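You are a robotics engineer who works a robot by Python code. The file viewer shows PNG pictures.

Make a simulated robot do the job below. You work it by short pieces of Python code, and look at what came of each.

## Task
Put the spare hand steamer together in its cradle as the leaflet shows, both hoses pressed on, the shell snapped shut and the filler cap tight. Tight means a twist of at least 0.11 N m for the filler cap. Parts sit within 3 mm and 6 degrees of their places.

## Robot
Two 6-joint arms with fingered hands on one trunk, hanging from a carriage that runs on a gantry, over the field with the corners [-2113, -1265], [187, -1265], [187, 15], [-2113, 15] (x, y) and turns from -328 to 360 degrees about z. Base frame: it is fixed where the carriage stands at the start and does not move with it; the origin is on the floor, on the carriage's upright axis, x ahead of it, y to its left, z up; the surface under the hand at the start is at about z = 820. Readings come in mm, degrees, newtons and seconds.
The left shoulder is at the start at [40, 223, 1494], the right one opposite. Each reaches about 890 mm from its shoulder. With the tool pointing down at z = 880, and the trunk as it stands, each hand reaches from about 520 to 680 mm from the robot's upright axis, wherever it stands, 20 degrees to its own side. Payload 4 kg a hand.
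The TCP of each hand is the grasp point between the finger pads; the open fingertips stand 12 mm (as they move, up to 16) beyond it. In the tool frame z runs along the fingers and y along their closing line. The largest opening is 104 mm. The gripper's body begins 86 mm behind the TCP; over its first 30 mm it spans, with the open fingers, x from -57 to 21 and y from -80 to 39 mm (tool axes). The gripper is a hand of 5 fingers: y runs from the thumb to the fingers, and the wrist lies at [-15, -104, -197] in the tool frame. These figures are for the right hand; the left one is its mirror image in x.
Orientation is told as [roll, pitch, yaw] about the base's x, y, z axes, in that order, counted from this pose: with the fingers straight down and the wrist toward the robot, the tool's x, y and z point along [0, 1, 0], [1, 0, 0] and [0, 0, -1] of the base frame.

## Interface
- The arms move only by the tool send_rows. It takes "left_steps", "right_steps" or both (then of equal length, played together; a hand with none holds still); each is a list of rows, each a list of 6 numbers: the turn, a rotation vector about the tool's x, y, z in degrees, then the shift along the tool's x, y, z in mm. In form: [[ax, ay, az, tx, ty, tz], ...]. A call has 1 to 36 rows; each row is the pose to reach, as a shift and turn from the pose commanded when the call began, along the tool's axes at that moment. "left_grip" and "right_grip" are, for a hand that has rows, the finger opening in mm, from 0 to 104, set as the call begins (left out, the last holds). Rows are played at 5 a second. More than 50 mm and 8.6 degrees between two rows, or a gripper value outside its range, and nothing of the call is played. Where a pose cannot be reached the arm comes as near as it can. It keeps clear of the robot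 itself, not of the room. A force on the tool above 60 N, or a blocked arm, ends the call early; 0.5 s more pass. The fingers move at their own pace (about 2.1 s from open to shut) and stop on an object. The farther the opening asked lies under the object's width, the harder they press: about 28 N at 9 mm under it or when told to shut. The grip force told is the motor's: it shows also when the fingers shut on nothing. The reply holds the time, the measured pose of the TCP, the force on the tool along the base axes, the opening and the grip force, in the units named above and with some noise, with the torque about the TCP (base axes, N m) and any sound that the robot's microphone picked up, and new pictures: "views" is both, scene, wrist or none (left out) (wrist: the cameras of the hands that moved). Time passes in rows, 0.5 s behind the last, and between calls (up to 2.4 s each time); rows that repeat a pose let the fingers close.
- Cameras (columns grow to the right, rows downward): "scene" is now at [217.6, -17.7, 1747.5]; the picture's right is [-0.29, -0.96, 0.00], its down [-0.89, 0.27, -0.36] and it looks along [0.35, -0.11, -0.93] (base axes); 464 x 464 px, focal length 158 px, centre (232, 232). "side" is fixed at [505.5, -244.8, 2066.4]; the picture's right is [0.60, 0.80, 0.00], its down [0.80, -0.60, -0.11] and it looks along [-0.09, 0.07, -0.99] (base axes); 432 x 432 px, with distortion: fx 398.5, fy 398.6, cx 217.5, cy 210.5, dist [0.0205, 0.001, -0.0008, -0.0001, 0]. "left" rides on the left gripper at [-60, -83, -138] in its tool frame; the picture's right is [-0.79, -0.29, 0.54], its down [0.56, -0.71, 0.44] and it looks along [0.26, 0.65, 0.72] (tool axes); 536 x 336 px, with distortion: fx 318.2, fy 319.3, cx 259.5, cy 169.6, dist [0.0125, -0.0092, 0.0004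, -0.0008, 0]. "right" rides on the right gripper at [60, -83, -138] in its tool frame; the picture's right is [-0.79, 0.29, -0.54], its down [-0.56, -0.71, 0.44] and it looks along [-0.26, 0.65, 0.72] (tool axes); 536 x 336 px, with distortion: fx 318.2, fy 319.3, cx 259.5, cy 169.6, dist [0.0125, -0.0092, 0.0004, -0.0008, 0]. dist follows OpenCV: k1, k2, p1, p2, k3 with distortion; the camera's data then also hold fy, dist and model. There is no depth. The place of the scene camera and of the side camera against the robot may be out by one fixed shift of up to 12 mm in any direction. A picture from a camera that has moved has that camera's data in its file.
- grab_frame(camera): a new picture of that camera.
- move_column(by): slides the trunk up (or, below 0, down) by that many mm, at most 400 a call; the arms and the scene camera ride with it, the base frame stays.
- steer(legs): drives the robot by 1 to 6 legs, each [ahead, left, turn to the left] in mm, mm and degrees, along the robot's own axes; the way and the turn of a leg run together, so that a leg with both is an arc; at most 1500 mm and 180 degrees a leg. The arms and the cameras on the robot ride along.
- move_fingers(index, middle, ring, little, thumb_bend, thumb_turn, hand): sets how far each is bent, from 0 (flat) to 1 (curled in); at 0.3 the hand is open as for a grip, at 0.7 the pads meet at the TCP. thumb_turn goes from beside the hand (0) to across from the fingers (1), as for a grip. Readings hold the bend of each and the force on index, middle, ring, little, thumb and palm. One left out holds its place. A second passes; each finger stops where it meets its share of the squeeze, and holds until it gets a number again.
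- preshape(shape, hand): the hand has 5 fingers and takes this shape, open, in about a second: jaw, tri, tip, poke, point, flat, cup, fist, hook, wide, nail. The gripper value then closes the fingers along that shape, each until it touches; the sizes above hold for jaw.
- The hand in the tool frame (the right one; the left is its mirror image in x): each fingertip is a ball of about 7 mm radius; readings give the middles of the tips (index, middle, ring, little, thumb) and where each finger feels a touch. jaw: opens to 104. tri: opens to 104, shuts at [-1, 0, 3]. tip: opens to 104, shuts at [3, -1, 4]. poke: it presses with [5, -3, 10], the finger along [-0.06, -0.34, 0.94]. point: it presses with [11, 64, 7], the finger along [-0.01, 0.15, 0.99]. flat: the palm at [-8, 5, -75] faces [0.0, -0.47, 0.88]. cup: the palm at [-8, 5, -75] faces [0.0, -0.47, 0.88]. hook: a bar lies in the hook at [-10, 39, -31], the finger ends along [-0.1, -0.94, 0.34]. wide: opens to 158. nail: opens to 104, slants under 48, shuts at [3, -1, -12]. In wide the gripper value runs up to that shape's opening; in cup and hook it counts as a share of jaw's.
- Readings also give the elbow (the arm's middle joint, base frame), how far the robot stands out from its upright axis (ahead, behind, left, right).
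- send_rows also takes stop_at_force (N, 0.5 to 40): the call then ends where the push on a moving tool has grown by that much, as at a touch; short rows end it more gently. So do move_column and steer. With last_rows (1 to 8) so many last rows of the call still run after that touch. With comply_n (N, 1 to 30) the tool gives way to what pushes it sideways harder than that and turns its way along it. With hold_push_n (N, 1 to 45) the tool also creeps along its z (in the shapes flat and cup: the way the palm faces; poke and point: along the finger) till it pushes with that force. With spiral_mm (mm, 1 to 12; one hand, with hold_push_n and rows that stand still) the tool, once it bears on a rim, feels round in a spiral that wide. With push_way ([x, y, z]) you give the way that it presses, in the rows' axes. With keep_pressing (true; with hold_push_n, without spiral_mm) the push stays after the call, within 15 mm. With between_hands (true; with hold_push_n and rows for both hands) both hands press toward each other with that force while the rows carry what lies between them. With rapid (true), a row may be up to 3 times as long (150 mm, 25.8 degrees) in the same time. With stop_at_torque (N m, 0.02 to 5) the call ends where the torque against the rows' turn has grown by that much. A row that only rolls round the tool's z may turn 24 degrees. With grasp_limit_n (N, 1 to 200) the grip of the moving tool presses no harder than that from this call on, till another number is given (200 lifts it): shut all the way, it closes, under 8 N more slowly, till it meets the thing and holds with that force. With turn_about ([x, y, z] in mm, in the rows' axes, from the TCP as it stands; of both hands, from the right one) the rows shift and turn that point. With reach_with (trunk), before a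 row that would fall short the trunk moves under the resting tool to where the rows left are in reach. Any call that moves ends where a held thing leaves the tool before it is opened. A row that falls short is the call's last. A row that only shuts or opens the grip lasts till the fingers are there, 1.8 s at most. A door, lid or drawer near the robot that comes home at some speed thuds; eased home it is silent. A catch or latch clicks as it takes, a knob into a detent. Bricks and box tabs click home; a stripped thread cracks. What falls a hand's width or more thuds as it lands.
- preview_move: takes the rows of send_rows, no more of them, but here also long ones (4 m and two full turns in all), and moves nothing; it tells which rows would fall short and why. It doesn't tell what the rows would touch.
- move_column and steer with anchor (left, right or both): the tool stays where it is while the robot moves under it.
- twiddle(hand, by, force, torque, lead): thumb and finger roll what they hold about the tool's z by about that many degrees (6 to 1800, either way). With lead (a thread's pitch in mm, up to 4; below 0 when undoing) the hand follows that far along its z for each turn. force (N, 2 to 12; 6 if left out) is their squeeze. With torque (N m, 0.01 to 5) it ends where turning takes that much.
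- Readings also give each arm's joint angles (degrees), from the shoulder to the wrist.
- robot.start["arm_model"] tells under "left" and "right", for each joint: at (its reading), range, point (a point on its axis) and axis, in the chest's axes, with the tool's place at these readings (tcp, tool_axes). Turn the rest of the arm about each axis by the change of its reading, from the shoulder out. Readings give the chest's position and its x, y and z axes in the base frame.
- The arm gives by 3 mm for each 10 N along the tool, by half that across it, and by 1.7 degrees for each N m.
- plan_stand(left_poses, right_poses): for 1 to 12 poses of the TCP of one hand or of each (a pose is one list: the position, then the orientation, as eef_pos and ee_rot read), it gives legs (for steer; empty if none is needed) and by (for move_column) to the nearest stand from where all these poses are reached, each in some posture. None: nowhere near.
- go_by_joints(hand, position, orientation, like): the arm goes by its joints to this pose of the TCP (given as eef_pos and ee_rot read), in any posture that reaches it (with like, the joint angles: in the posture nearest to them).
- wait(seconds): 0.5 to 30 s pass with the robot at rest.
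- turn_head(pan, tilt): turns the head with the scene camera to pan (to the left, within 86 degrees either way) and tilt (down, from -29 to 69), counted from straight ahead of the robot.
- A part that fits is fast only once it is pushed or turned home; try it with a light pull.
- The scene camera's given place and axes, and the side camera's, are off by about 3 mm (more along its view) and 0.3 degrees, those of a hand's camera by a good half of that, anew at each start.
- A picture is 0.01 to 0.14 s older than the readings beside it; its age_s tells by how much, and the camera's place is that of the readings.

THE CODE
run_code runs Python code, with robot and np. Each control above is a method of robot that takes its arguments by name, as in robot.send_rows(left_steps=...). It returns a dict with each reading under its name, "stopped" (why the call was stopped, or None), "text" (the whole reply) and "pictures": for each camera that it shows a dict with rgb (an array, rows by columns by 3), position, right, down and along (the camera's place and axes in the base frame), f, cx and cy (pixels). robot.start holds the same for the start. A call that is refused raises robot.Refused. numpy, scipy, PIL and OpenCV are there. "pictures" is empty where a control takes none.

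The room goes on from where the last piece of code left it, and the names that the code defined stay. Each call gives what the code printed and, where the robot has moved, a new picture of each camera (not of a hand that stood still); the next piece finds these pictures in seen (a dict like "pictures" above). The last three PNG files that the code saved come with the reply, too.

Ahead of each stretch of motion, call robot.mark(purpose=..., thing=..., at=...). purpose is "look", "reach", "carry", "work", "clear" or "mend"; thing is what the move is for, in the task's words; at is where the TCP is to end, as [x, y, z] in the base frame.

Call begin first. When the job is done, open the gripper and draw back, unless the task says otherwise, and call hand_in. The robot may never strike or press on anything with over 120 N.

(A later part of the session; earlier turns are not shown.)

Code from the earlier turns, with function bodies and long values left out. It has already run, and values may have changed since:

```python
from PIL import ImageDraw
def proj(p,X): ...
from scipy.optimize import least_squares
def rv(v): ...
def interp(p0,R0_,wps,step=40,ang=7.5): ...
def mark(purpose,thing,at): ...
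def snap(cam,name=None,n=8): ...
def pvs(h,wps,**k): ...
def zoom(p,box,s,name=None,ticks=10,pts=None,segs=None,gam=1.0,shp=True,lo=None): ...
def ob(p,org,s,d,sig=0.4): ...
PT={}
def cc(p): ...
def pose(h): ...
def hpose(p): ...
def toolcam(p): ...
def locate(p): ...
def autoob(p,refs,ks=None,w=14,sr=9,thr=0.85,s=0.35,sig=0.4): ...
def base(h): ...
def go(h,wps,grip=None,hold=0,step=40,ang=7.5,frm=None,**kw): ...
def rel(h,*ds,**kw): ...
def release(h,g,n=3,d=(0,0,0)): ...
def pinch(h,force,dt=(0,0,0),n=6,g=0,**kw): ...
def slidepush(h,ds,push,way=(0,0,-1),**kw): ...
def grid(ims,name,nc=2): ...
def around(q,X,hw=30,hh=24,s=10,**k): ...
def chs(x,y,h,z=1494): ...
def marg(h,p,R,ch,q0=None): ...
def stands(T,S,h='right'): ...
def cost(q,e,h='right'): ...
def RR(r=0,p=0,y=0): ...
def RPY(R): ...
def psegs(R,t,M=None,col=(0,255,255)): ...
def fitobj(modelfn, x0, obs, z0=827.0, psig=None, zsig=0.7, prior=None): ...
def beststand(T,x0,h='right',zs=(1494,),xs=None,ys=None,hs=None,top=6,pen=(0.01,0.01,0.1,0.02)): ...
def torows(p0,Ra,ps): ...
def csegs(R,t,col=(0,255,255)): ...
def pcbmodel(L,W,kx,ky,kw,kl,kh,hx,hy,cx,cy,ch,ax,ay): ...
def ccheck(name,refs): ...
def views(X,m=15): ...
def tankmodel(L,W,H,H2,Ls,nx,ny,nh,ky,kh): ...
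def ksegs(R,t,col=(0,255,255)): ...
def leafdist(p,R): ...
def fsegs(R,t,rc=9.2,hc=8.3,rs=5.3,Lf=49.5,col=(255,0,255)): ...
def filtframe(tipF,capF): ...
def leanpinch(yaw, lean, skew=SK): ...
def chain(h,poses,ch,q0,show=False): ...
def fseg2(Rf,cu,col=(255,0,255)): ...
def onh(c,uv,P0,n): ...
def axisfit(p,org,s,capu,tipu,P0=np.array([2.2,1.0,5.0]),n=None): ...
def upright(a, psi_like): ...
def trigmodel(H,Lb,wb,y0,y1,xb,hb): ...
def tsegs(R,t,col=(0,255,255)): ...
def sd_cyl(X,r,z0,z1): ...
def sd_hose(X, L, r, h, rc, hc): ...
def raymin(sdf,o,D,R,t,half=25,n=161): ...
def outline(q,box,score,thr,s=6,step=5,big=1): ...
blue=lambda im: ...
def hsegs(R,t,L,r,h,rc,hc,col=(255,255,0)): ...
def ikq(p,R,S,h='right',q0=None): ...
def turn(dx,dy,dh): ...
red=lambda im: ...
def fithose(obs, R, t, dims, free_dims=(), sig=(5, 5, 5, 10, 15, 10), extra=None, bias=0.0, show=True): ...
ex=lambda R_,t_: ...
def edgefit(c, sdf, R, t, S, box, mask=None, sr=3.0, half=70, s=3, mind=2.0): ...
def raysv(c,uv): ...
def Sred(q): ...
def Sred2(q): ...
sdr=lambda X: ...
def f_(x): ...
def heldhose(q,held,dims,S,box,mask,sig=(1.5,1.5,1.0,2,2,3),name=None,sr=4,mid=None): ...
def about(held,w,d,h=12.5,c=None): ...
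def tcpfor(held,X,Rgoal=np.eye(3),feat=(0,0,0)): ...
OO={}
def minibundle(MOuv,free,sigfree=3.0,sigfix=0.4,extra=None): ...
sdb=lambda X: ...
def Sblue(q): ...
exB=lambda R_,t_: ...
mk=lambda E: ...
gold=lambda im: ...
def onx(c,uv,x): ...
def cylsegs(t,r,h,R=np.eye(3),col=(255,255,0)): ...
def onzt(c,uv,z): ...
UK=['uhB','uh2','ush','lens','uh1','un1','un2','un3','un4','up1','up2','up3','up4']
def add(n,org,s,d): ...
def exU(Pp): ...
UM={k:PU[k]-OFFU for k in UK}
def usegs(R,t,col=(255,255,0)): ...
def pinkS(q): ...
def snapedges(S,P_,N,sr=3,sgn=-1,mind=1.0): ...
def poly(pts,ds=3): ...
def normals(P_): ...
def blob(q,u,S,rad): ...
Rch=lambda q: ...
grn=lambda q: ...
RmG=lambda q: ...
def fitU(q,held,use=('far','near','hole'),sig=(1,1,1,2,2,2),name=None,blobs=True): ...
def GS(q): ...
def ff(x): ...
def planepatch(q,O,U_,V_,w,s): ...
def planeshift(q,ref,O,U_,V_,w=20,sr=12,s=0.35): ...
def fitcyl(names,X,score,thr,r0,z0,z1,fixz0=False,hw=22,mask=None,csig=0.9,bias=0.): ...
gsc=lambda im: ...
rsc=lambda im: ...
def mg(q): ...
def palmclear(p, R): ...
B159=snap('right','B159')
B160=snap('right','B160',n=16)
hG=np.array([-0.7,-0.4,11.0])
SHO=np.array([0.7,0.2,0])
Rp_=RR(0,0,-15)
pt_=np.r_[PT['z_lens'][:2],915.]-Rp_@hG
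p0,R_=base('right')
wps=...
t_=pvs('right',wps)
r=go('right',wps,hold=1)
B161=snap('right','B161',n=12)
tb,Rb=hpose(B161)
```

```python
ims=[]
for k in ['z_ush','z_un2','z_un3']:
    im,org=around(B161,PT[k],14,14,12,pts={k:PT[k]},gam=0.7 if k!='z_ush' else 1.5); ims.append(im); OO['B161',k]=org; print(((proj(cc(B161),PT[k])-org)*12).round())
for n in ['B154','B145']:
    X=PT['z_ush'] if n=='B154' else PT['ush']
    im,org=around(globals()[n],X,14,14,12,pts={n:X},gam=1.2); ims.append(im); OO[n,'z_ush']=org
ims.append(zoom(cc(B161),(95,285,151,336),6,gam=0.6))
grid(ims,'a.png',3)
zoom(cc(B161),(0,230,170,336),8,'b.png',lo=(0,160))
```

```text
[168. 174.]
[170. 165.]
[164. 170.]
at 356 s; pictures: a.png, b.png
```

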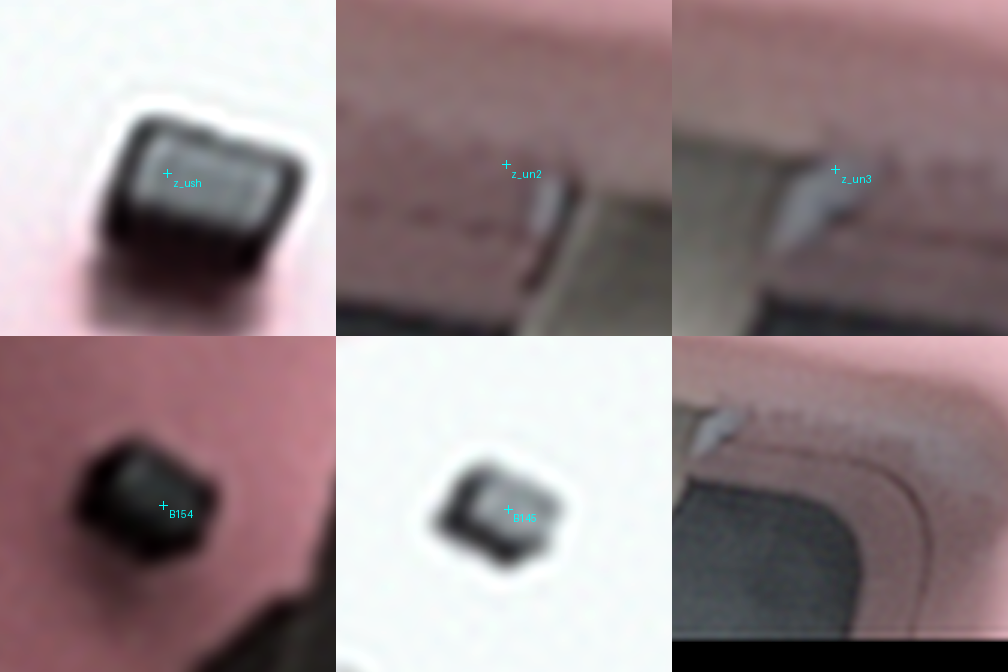

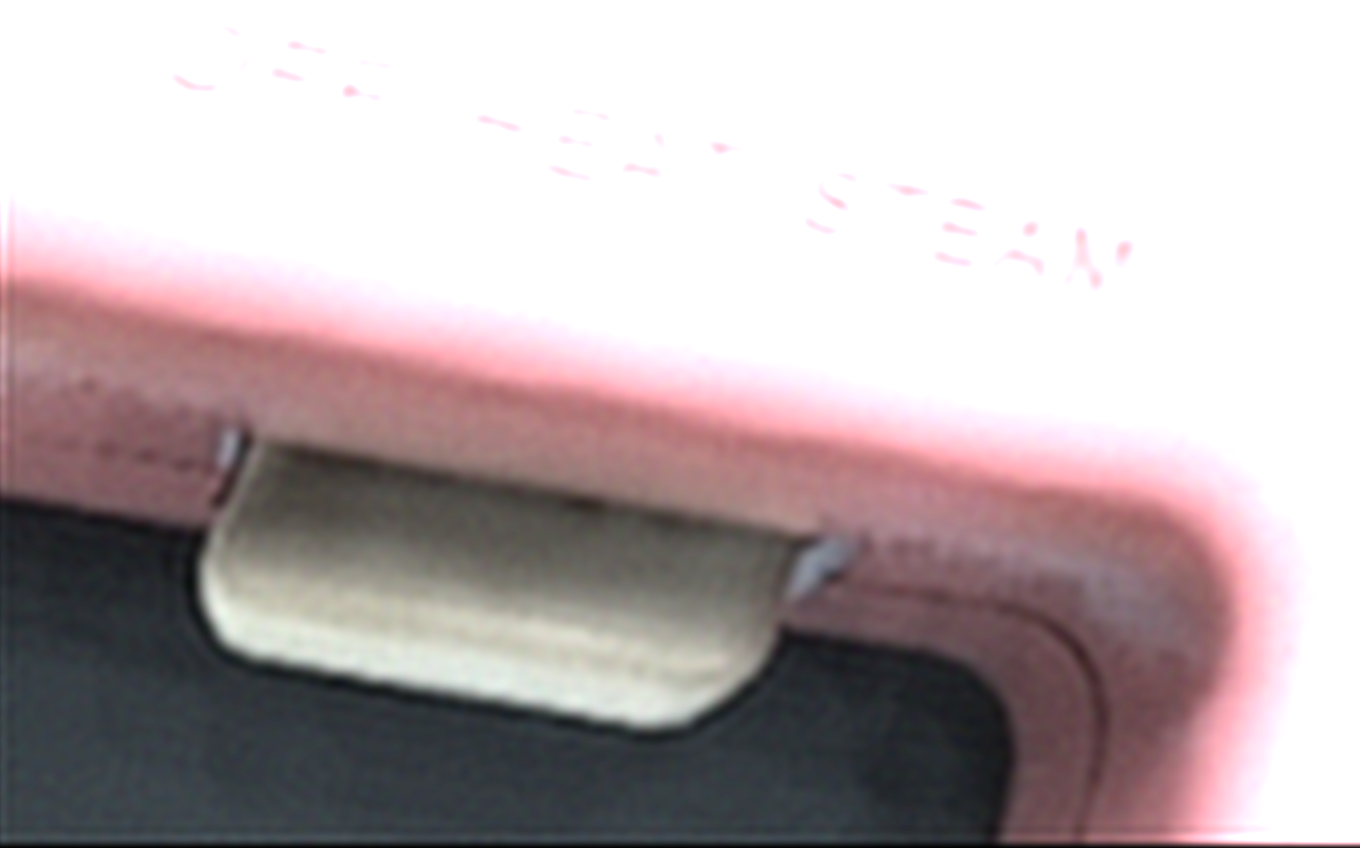

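```python
ob(B161,OO['B161','z_ush'],12,{'z_ush':(205,182)}); ob(B161,OO['B161','z_un2'],12,{'z_un2':(207,175)}); ob(B161,OO['B161','z_un3'],12,{'z_un3':(193,172)}); locate(B161)
tb,Rb=hpose(B161); Xb=tb+Rb@hG; d=np.r_[PT['z_lens'][:2],908.]-Xb; print(Xb,d)
r=rel('right',d,step=5,hold=1)
B162=snap('right','B162'); autoob(B162,[B161],ks=['z_ush','z_un2','z_un3'],thr=0.75)
tb,Rb=hpose(B162); Xb=tb+Rb@hG; d=np.r_[PT['z_lens'][:2],902.5]-Xb; print(Xb,d)
mark('work','green button',tb+d)
r=rel('right',np.r_[d[:2],-0.5],d,step=2,stop_at_force=4)
B163=snap('right','B163'); autoob(B163,[B162,B161],ks=['z_ush','z_un2','z_un3'],thr=0.75)
tb,Rb=hpose(B163); print(tb+Rb@hG,r['right_touch'])
zoom(cc(B163),(170,180,320,320),7,'a.png',segs=usegs(np.eye(3),SHO)+cylsegs(np.r_[PT['z_lens'][:2],903.55],11,9,col=(0,255,255)),gam=0.8)
```

```text
located [-0.89 -0.31 -0.37  0.01 -0.04  0.02] rms 0.2
[ 400.41 -220.85  912.64] [-2.1  -0.07 -4.64]
right t 356.8 p [399.0, -223.2, 919.8] rot [0.1, -0.3, -14.9] F [-0.2, -1.0, 0.5] T [0.0, 0.0, -0.01] open 14.1 gf 9.5 ff [4.5, 6.6, 0.0, 0.1, 9.9, 0.1]
matched ['z_ush', 'z_un3']
located [-0.15  0.92  0.   -0.03 -0.01 -0.02] rms 0.26
[ 397.71 -222.5   909.95] [ 0.61  1.58 -7.45]
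STOPPED: stopped in row 5 (right hand): the force on the tool changed by as much as was asked; the commanded pose now l
right t 358.6 p [400.4, -221.0, 913.6] rot [0.1, -0.3, -14.9] F [0.1, -0.2, 0.8] T [0.0, 0.02, 0.02] open 12.5 gf 10.1 ff [4.3, 6.8, 0.0, 0.0, 9.4, 0.1]
matched ['z_ush', 'z_un3']
located [-0.36  0.08 -0.02  0.   -0.02  0.  ] rms 0.17
[ 398.64 -220.67  904.76] [[4.7, 9.2, 4.1], [-7.8, 6.9, 3.2], None, None, [0.3, -10.9, 4.2]]
at 359 s; pictures: scene, right, side, a.png
```

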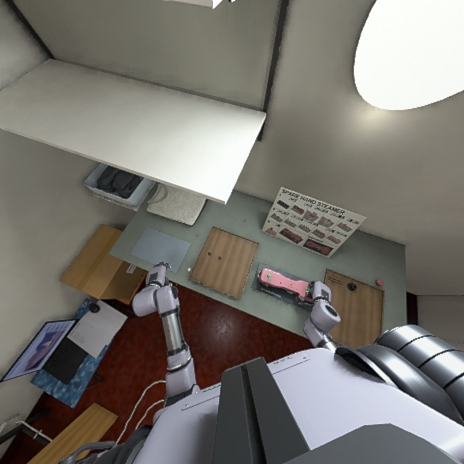

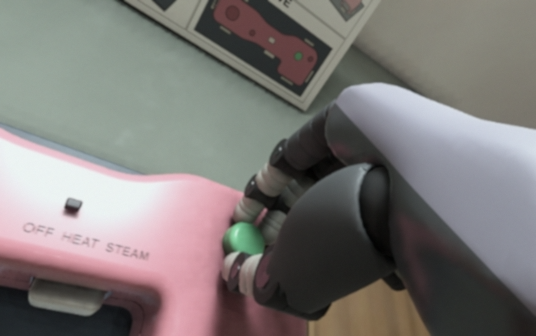

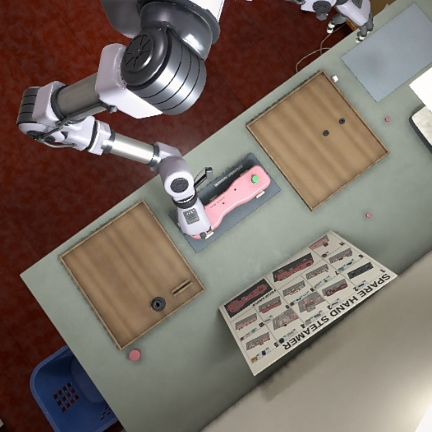

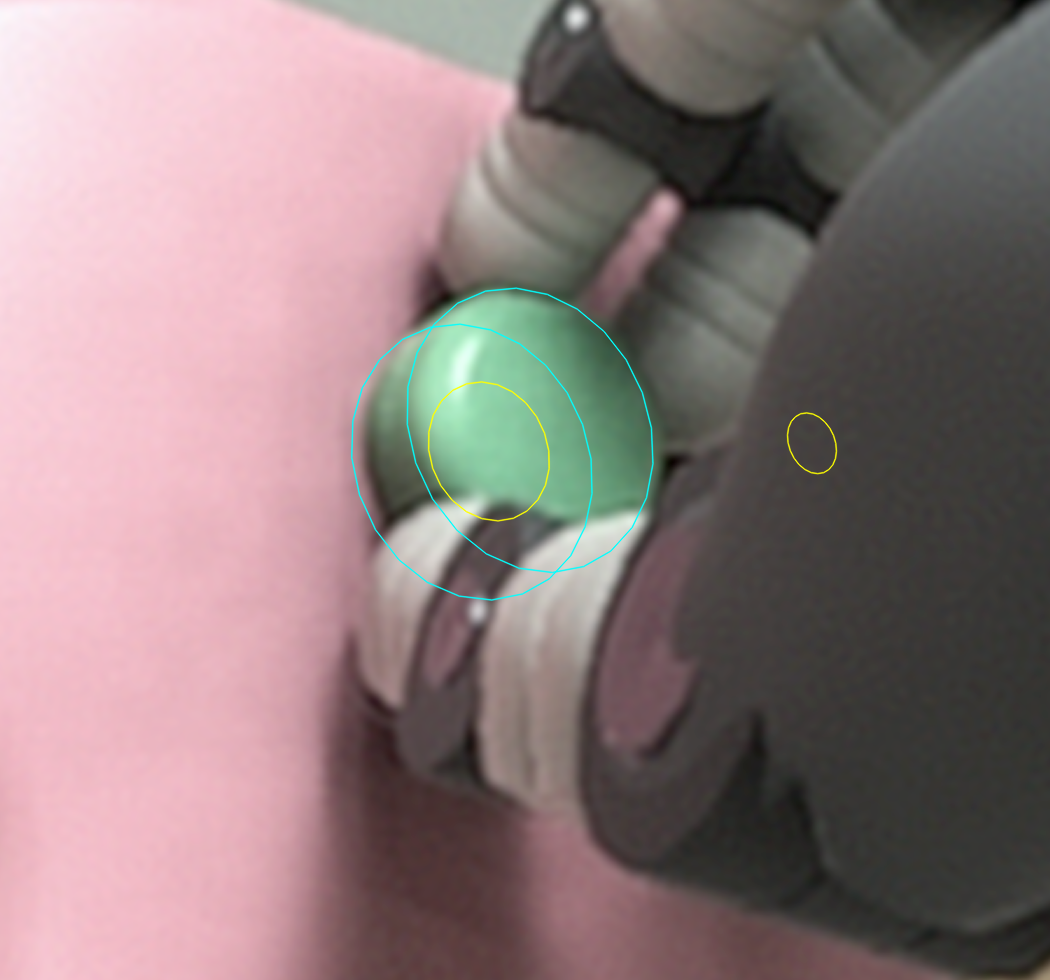

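```python
r=slidepush('right',[(0,0,0)]*5,9); print(r['right_touch'],r['right_fingertips'])
B164=snap('right','B164'); autoob(B164,[B163,B162,B161],ks=['z_ush','z_un2','z_un3'],thr=0.75)
tb,Rb=hpose(B164); print(tb+Rb@hG)
zoom(cc(B164),(170,180,320,320),7,'a.png',segs=usegs(np.eye(3),SHO)+cylsegs(np.r_[PT['z_lens'][:2],903.55],11,9,col=(0,255,255)),gam=0.8)
```

```text
right t 359.9 p [400.7, -220.9, 913.2] rot [0.3, -0.3, -14.9] F [0.3, 0.5, 7.6] T [0.02, 0.09, 0.03] open 12.5 gf 9.9 ff [6.0, 7.1, 0.1, 0.0, 14.9, 0.1]
  | heard: snap
["right joints allow a turn about the tool's z of: [100.0, -50.0]", 'heard: snap']
[[5.3, 10.0, 5.4], [-7.2, 7.1, 4.5], None, None, [0.3, -14.5, 6.8]] [[7.5, 13.0, 4.0], [-9.8, 11.7, 4.3], [-27.1, -5.3, -65.7], [-43.3, -7.3, -70.1], [-0.5, -16.7, 2.5]]
matched ['z_ush', 'z_un3']
located [-0.4  -0.46  0.14  0.03 -0.02  0.01] rms 0.24
[ 398.79 -220.48  904.52]
at 360 s; pictures: scene, side, a.png
```

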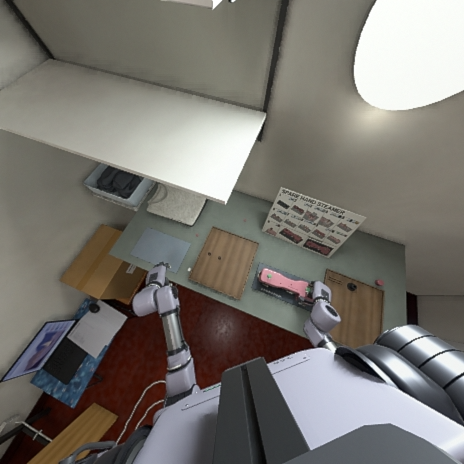

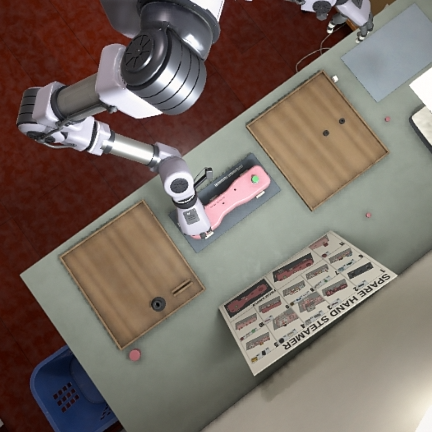

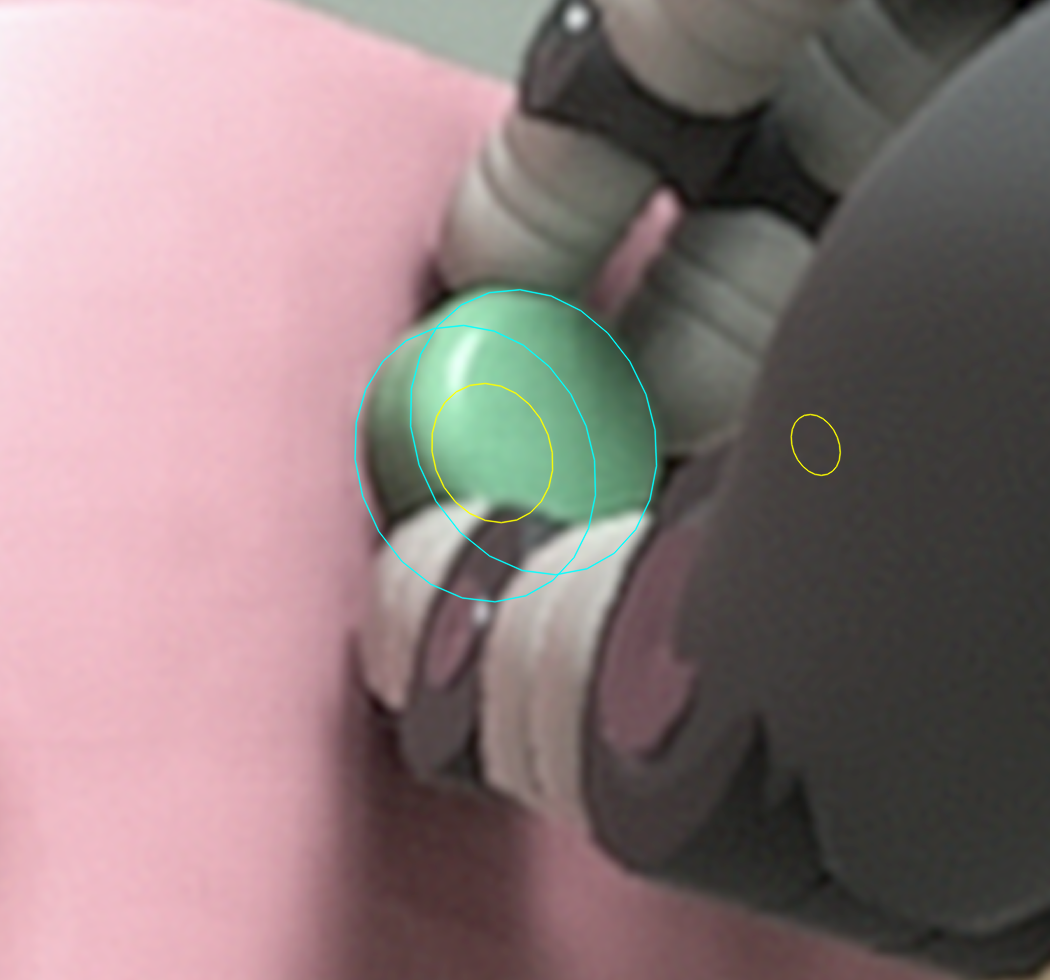

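```python
mark('clear','green button',(400,-221,935))
r=release('right',25,n=3,d=(0,0,3.5))
PA,i2=fitcyl(['B156','B157','B158','B160','A10'],(686,207),rsc,14,6.8,827.4,835.4,hw=22,fixz0=True)
Rg=RR(0,0,25); hP=np.array([-1.3,1.2,0]); pg=np.r_[PA[:2],835.]-Rg@hP; print(pg,palmclear(pg,Rg))
p0,R_=pose('right')
wps=[(p0+[0,0,24],R_,14),(np.array([480,-70,940.]),RR(0,0,0),36),(np.array([610,150,915.]),RR(0,0,22),38),(pg+[-6,-3,42],Rg,30),(pg+[0,0,19],Rg,20)]
t_=pvs('right',wps); print(t_); assert 'every row' in t_
mark('reach','red plug',pg)
r=go('right',wps[:1]); B165=snap('right','B165')
r=go('right',wps[1:],grip=22,hold=1)
B166=snap('right','B166',n=12)
zoom(cc(B165),(120,160,320,336),5,'a.png',segs=cylsegs(np.r_[PT['z_lens'][:2],903.55],11,9,col=(0,255,255)),gam=0.8)
zoom(cc(B166),(170,170,320,320),6,'b.png',segs=cylsegs(np.r_[PA[:2],827.4],6.8,8),gam=0.7); grid(i2,'c.png',5)
```

```text
right t 361.0 p [399.2, -222.5, 914.8] rot [0.0, -0.4, -14.9] F [0.5, 0.7, 0.2] T [-0.02, 0.02, 0.02] open 23.3 gf 0.0 ff [0.0, 0.0, 0.0, 0.0, 0.3, 0.0]
x,y,r,z0,z1,bias [685.33 206.8    6.58 827.39 834.99   0.27] +- [0.6 0.5 0.1 0.2 0.3] shifts [ 0.4 -0.4 -0.4  0.3  0.7  0.2 -1.7 -0.7  0.2  0.4 -0.2  0.3 -0.2  0.7 -0.1] rms 0.44
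[683.69 207.47 835.  ] 64.1
every row is in reach
right t 361.9 p [399.2, -222.1, 939.2] rot [0.0, -0.4, -14.9] F [1.6, 0.2, -0.2] T [-0.02, 0.01, 0.0] open 25.2 gf 0.0 ff [0.0, 0.0, 0.1, 0.0, 0.1, 0.1]
right t 365.9 p [684.4, 209.7, 850.5] rot [0.0, 0.1, 24.8] F [-1.1, 0.6, -0.5] T [-0.02, 0.01, 0.02] open 21.9 gf 0.1 ff [0.0, 0.1, 0.1, 0.0, 0.1, 0.1]
at 366 s; pictures: scene, right, side, a.png, b.png, c.png
```

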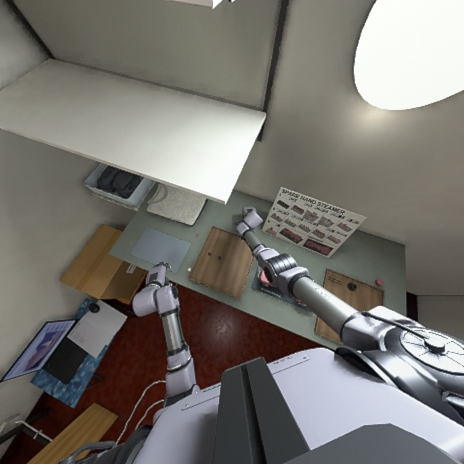

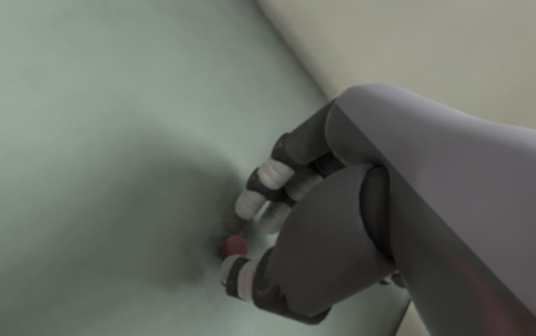

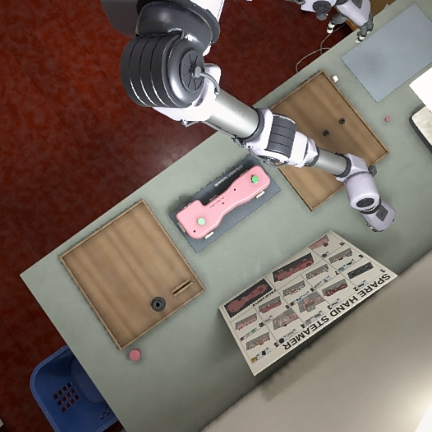

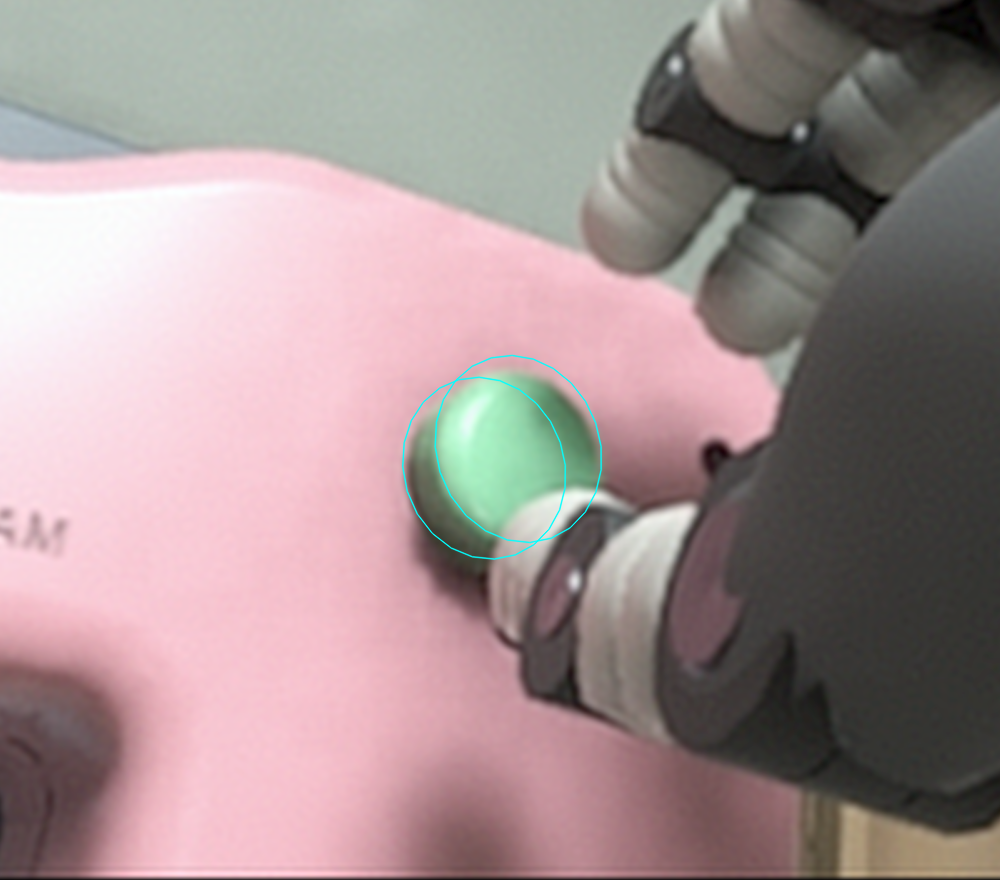

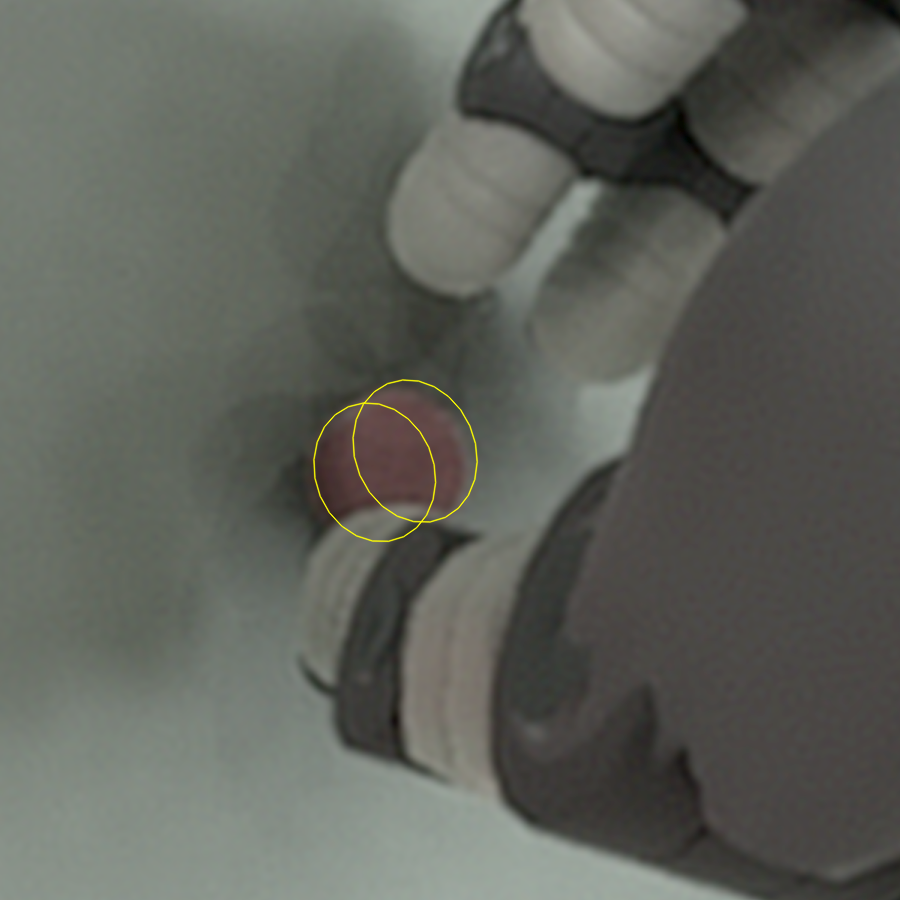

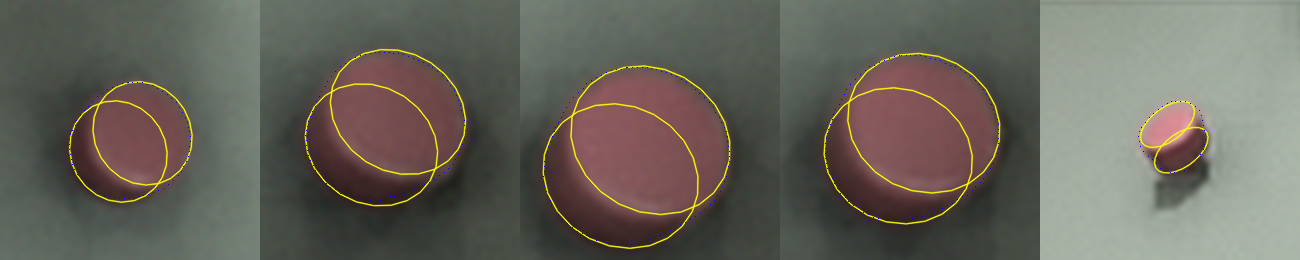

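```python
def fit1(q,sdf,R_,t_,S,box,mask=None,sig=(3,3,0.01),half=25,bias=0.0,cam=None,name=None,sr=3,rot=None,quiet=False):
    c=cam or cc(q); t=np.array(t_,float); Rr=R_
    for it in range(3):
        E=edgefit(c,sdf,Rr,t,S,box,mask=mask,half=half,sr=sr if it==0 else 2,mind=0.5); D=raysv(c,E)
        def ff(x):
            tt_=t_+x[:3]; return np.r_[(raymin(sdf,c['position'],D,rv(x[4:7])@R_,tt_,half=half)-x[3]*np.linalg.norm(c['position']-tt_)/318)/0.4,x[:3]/np.array(sig),(x[3]-bias)/0.3,x[4:7]/np.array(rot or (0.01,)*3)]
        s=least_squares(ff,np.zeros(7)+1e-3,loss='soft_l1'); t=t_+s.x[:3]; Rr=rv(s.x[4:7])@R_
    if not quiet: print('shift',s.x.round(2),'t',t.round(2),'n',len(E),'rms',np.sqrt(np.mean(s.fun**2)).round(2))
    if name:
        im=zoom(c,box,10,gam=0.7); d_=ImageDraw.Draw(im)
        for u in (E-box[:2])*10: d_.ellipse((u[0]-1,u[1]-1,u[0]+1,u[1]+1),fill=(0,255,0))
        im.save(name)
    return Rr,t
sdp=lambda X:sd_cyl(X,5.7,-3.8+1,3.8-1)-1
Spk=lambda q:100*(q['rgb'][...,0].astype(float)-q['rgb'][...,1])/(q['rgb'].astype(float).sum(-1)/3+20)
_,Xp=fit1(B166,sdp,np.eye(3),np.r_[PA[:2],831.2],Spk(B166),(212,225,260,268),mask=lambda E:E[:,1]<253)
t9,R9=hpose(B166); print(t9,pose('right')[0])
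d=np.r_[Xp[:2],835.]-R9@hP-np.r_[t9[:2],pose('right')[0][2]]; print(d)
r=rel('right',np.r_[d[:2],-3],d,step=7,hold=1)
B167=snap('right','B167',n=12); t9,R9=hpose(B167); print(t9,r['right_fingertips'])
tc=toolcam(B167); zt=pose('right')[0][2]-831.2
_,Xt=fit1(B167,sdp,np.eye(3),np.array([-1.3,1.2,zt]),Spk(B167),(218,212,272,262),mask=lambda E:E[:,1]<254,cam=tc,name='a.png')
```

```text
shift [-0.85  0.06  0.    0.05 -0.   -0.   -0.  ] t [684.48 206.86 831.2 ] n 34 rms 0.61
[682.23 208.83 851.26] [683.32 209.26 850.88]
[  0.61  -1.29 -15.87]
right t 367.1 p [684.0, 207.2, 835.7] rot [0.1, 0.1, 24.8] F [1.2, 0.5, 0.5] T [0.0, 0.0, 0.02] open 21.9 gf 0.0 ff [0.0, 0.1, 0.1, 0.0, 0.0, 0.0]
[682.58 206.77 838.16] [[6.8, 18.0, 4.1], [-9.9, 17.5, 3.5], [-25.9, -7.2, -54.9], [-41.5, -10.4, -60.3], [0.0, -18.2, 2.9]]
shift [ 0.66 -0.05 -0.    0.2  -0.    0.   -0.  ] t [-0.64  1.15  5.73] n 53 rms 0.87
at 367 s; pictures: scene, right, side, a.png
```

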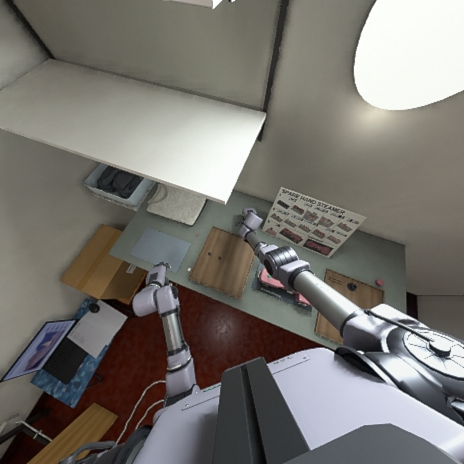

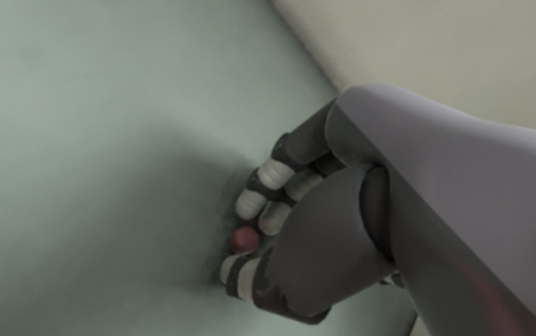

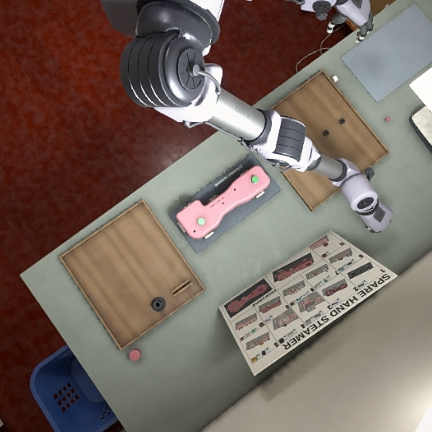

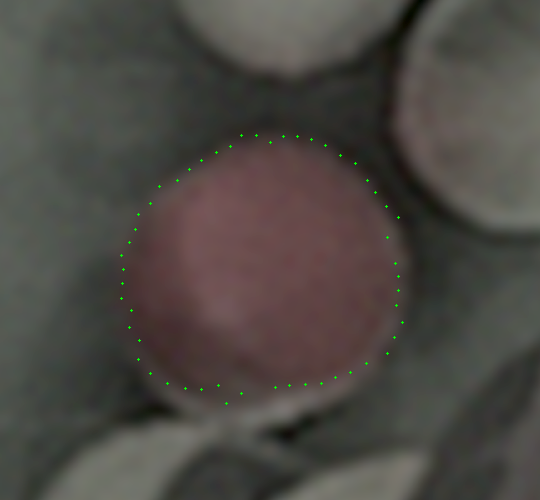

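```python
r=pinch('right',7,dt=(0.7,-0.2,0.4),n=9); print(r['right_touch'])
B168=snap('right','B168',n=12)
zoom(toolcam(B168),(205,195,295,285),10,'a.png',gam=0.65,segs=cylsegs(np.array([-1.3,1.5,1.5]),6.7,7.6))
```

```text
right t 369.8 p [683.0, 208.9, 837.4] rot [0.1, 0.1, 24.8] F [-1.6, -0.8, 3.1] T [-0.02, 0.03, 0.0] open 4.0 gf 4.9 ff [0.7, 2.2, 0.0, 0.0, 3.1, 0.0]
  tips [[5.7, 6.2, 2.7], [-9.6, 4.6, 3.4], [-26.8, -6.3, -61.2], [-41.7, -9.0, -67.6], [1.1, -8.8, 1.8]]
[[2.0, 1.5, 6.4], [-5.5, 3.1, 6.0], None, None, [-0.1, -4.7, 7.1]]
at 370 s; pictures: scene, right, side, a.png
```

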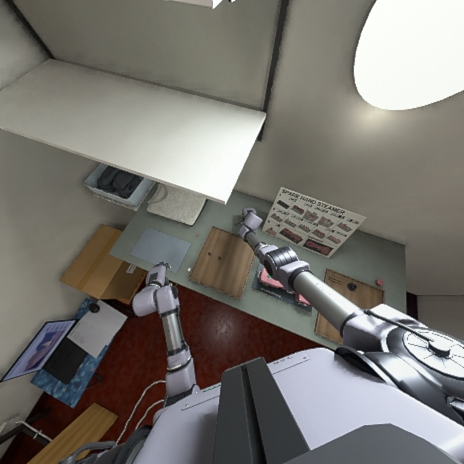

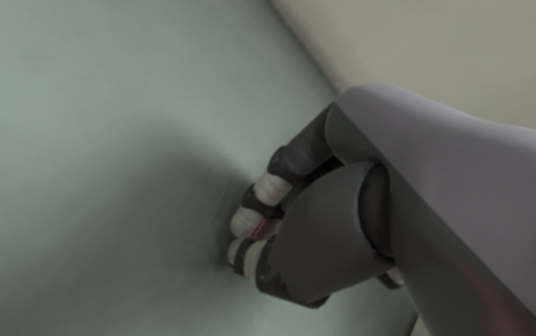

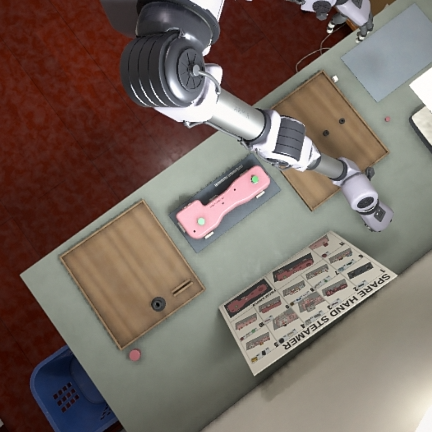

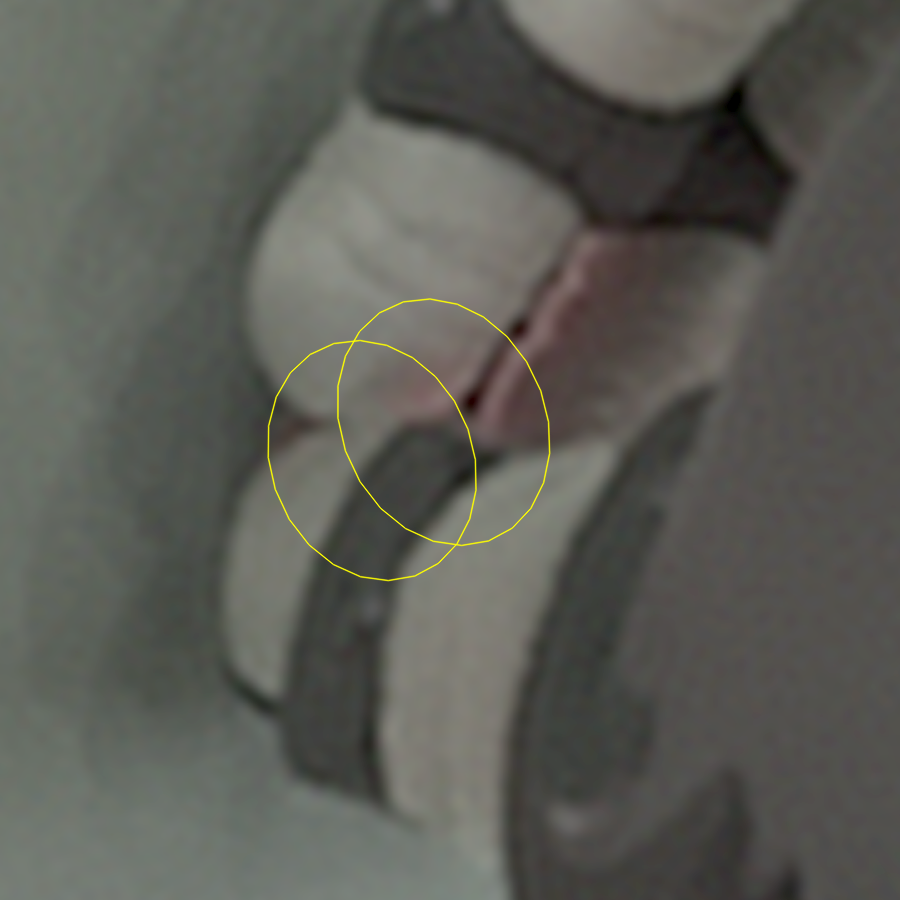

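```python
mark('mend','red plug',(683,208,833.5))
r=release('right',19,n=3)
B169=snap('right','B169',n=16); t9,R9=hpose(B169); print(t9,pose('right')[0],r['right_fingertips'])
a,b=[zoom(toolcam(q),(210,200,290,280),8,gam=0.6) for q in (B167,B169)]; grid([a,b],'a.png')
PA2,i2=fitcyl(['B156','B157','B158','B160','A10','B86','B88','A2'],(686,207),rsc,14,6.8,826,834,hw=22,csig=0.7)
grid(i2,'b.png',4)
```

```text
right t 371.4 p [683.6, 207.0, 836.3] rot [0.1, 0.1, 24.8] F [-0.3, -0.5, 0.3] T [0.01, -0.01, -0.02] open 18.8 gf 0.0 ff [0.1, 0.1, 0.0, 0.0, 0.1, 0.1]
[683.25 207.83 838.07] [683.43 207.42 837.19] [[7.3, 16.7, 3.5], [-10.4, 17.3, 4.2], [-26.6, -7.1, -56.2], [-41.3, -9.8, -62.1], [0.5, -16.7, 3.6]]
x,y,r,z0,z1,bias [685.47 206.64   6.64 827.13 835.17   0.07] +- [0.5 0.3 0.1 0.4 0.4] shifts [ 0.1 -0.3 -0.2  0.1  0.9  0.2 -1.7 -0.5 -0.   0.3 -0.   0.2 -0.3  0.8 -0.1  0.   0.1 -0.1  0.4 -0.5 -0.1  0.  -0.1  0.5] rms 0.57
at 371 s; pictures: scene, right, side, a.png, b.png
```

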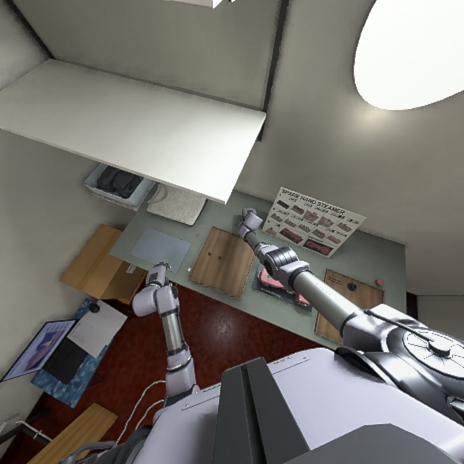

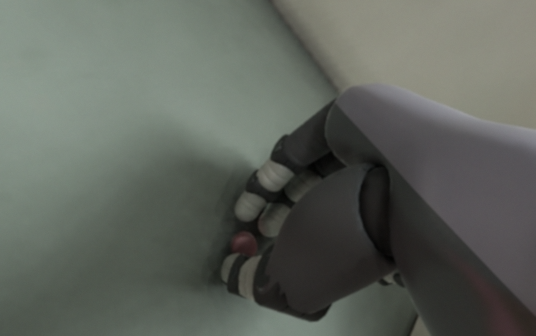

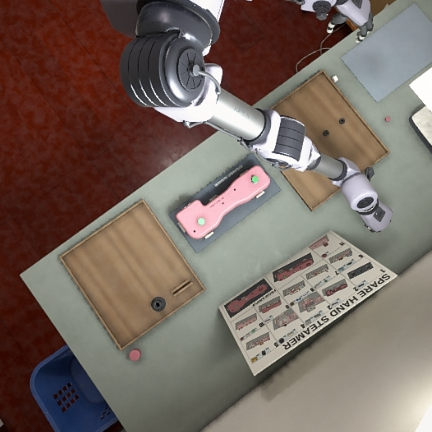

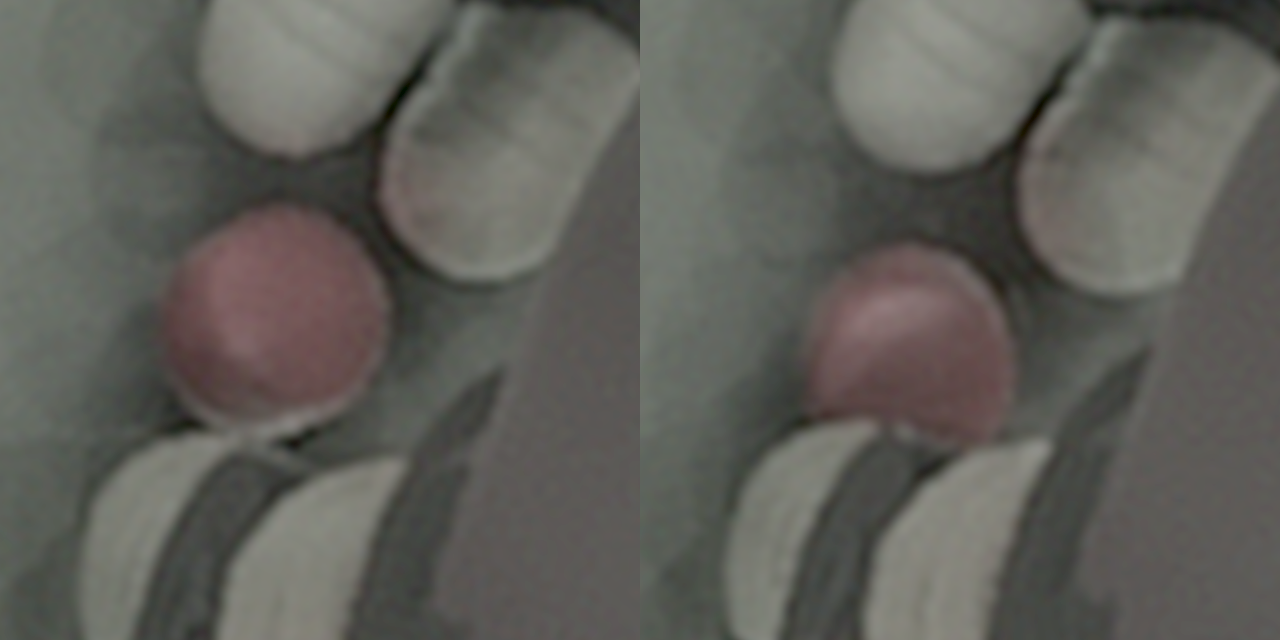

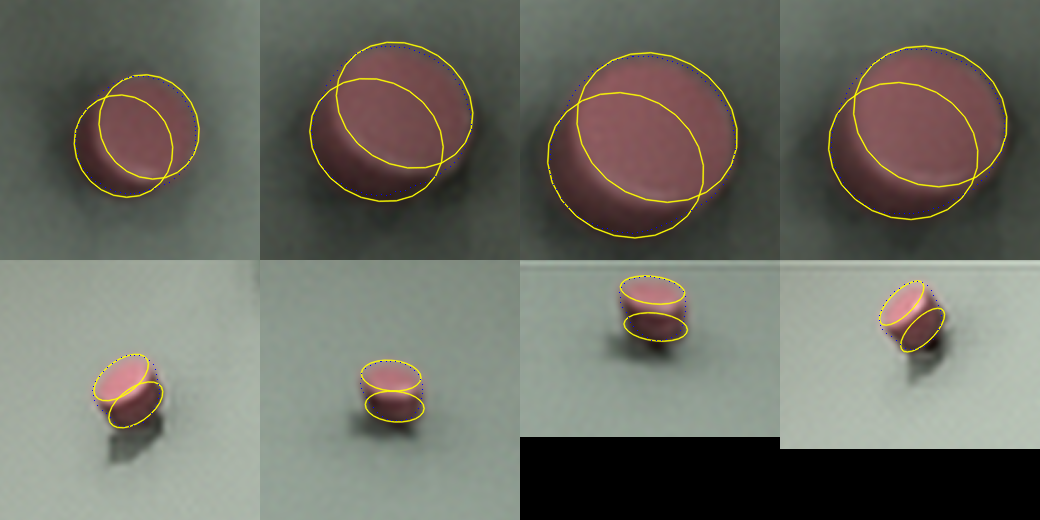

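```python
mark('look','red plug',(684,195,862))
R_=pose('right')[1]
r=release('right',30,n=2)
r=rel('right',(0,0,14),np.r_[(R_@np.array([-12,-9,0]))[:2],24],step=14,hold=1)
B170=snap('right','B170',n=24); t9,R9=hpose(B170); print(t9,pose('right')[0])
im,org=around(B170,(684,205,828),36,36,12,gam=0.6); im.save('a.png'); print(org)
```

```text
right t 372.4 p [683.6, 207.1, 836.4] rot [0.1, 0.1, 24.8] F [-0.2, 0.6, -0.2] T [-0.01, -0.03, -0.01] open 29.7 gf 0.1 ff [0.0, 0.0, 0.0, 0.0, 0.0, 0.1]
right t 373.4 p [680.9, 193.4, 860.7] rot [0.1, 0.1, 24.8] F [-0.5, -0.4, 1.2] T [0.03, -0.01, 0.0] open 29.9 gf 0.0 ff [0.0, 0.0, 0.0, 0.0, 0.0, 0.0]
[679.93 192.77 862.36] [680.41 193.09 861.53]
(np.int64(176), np.int64(197))
at 373 s; pictures: scene, right, side, a.png
```

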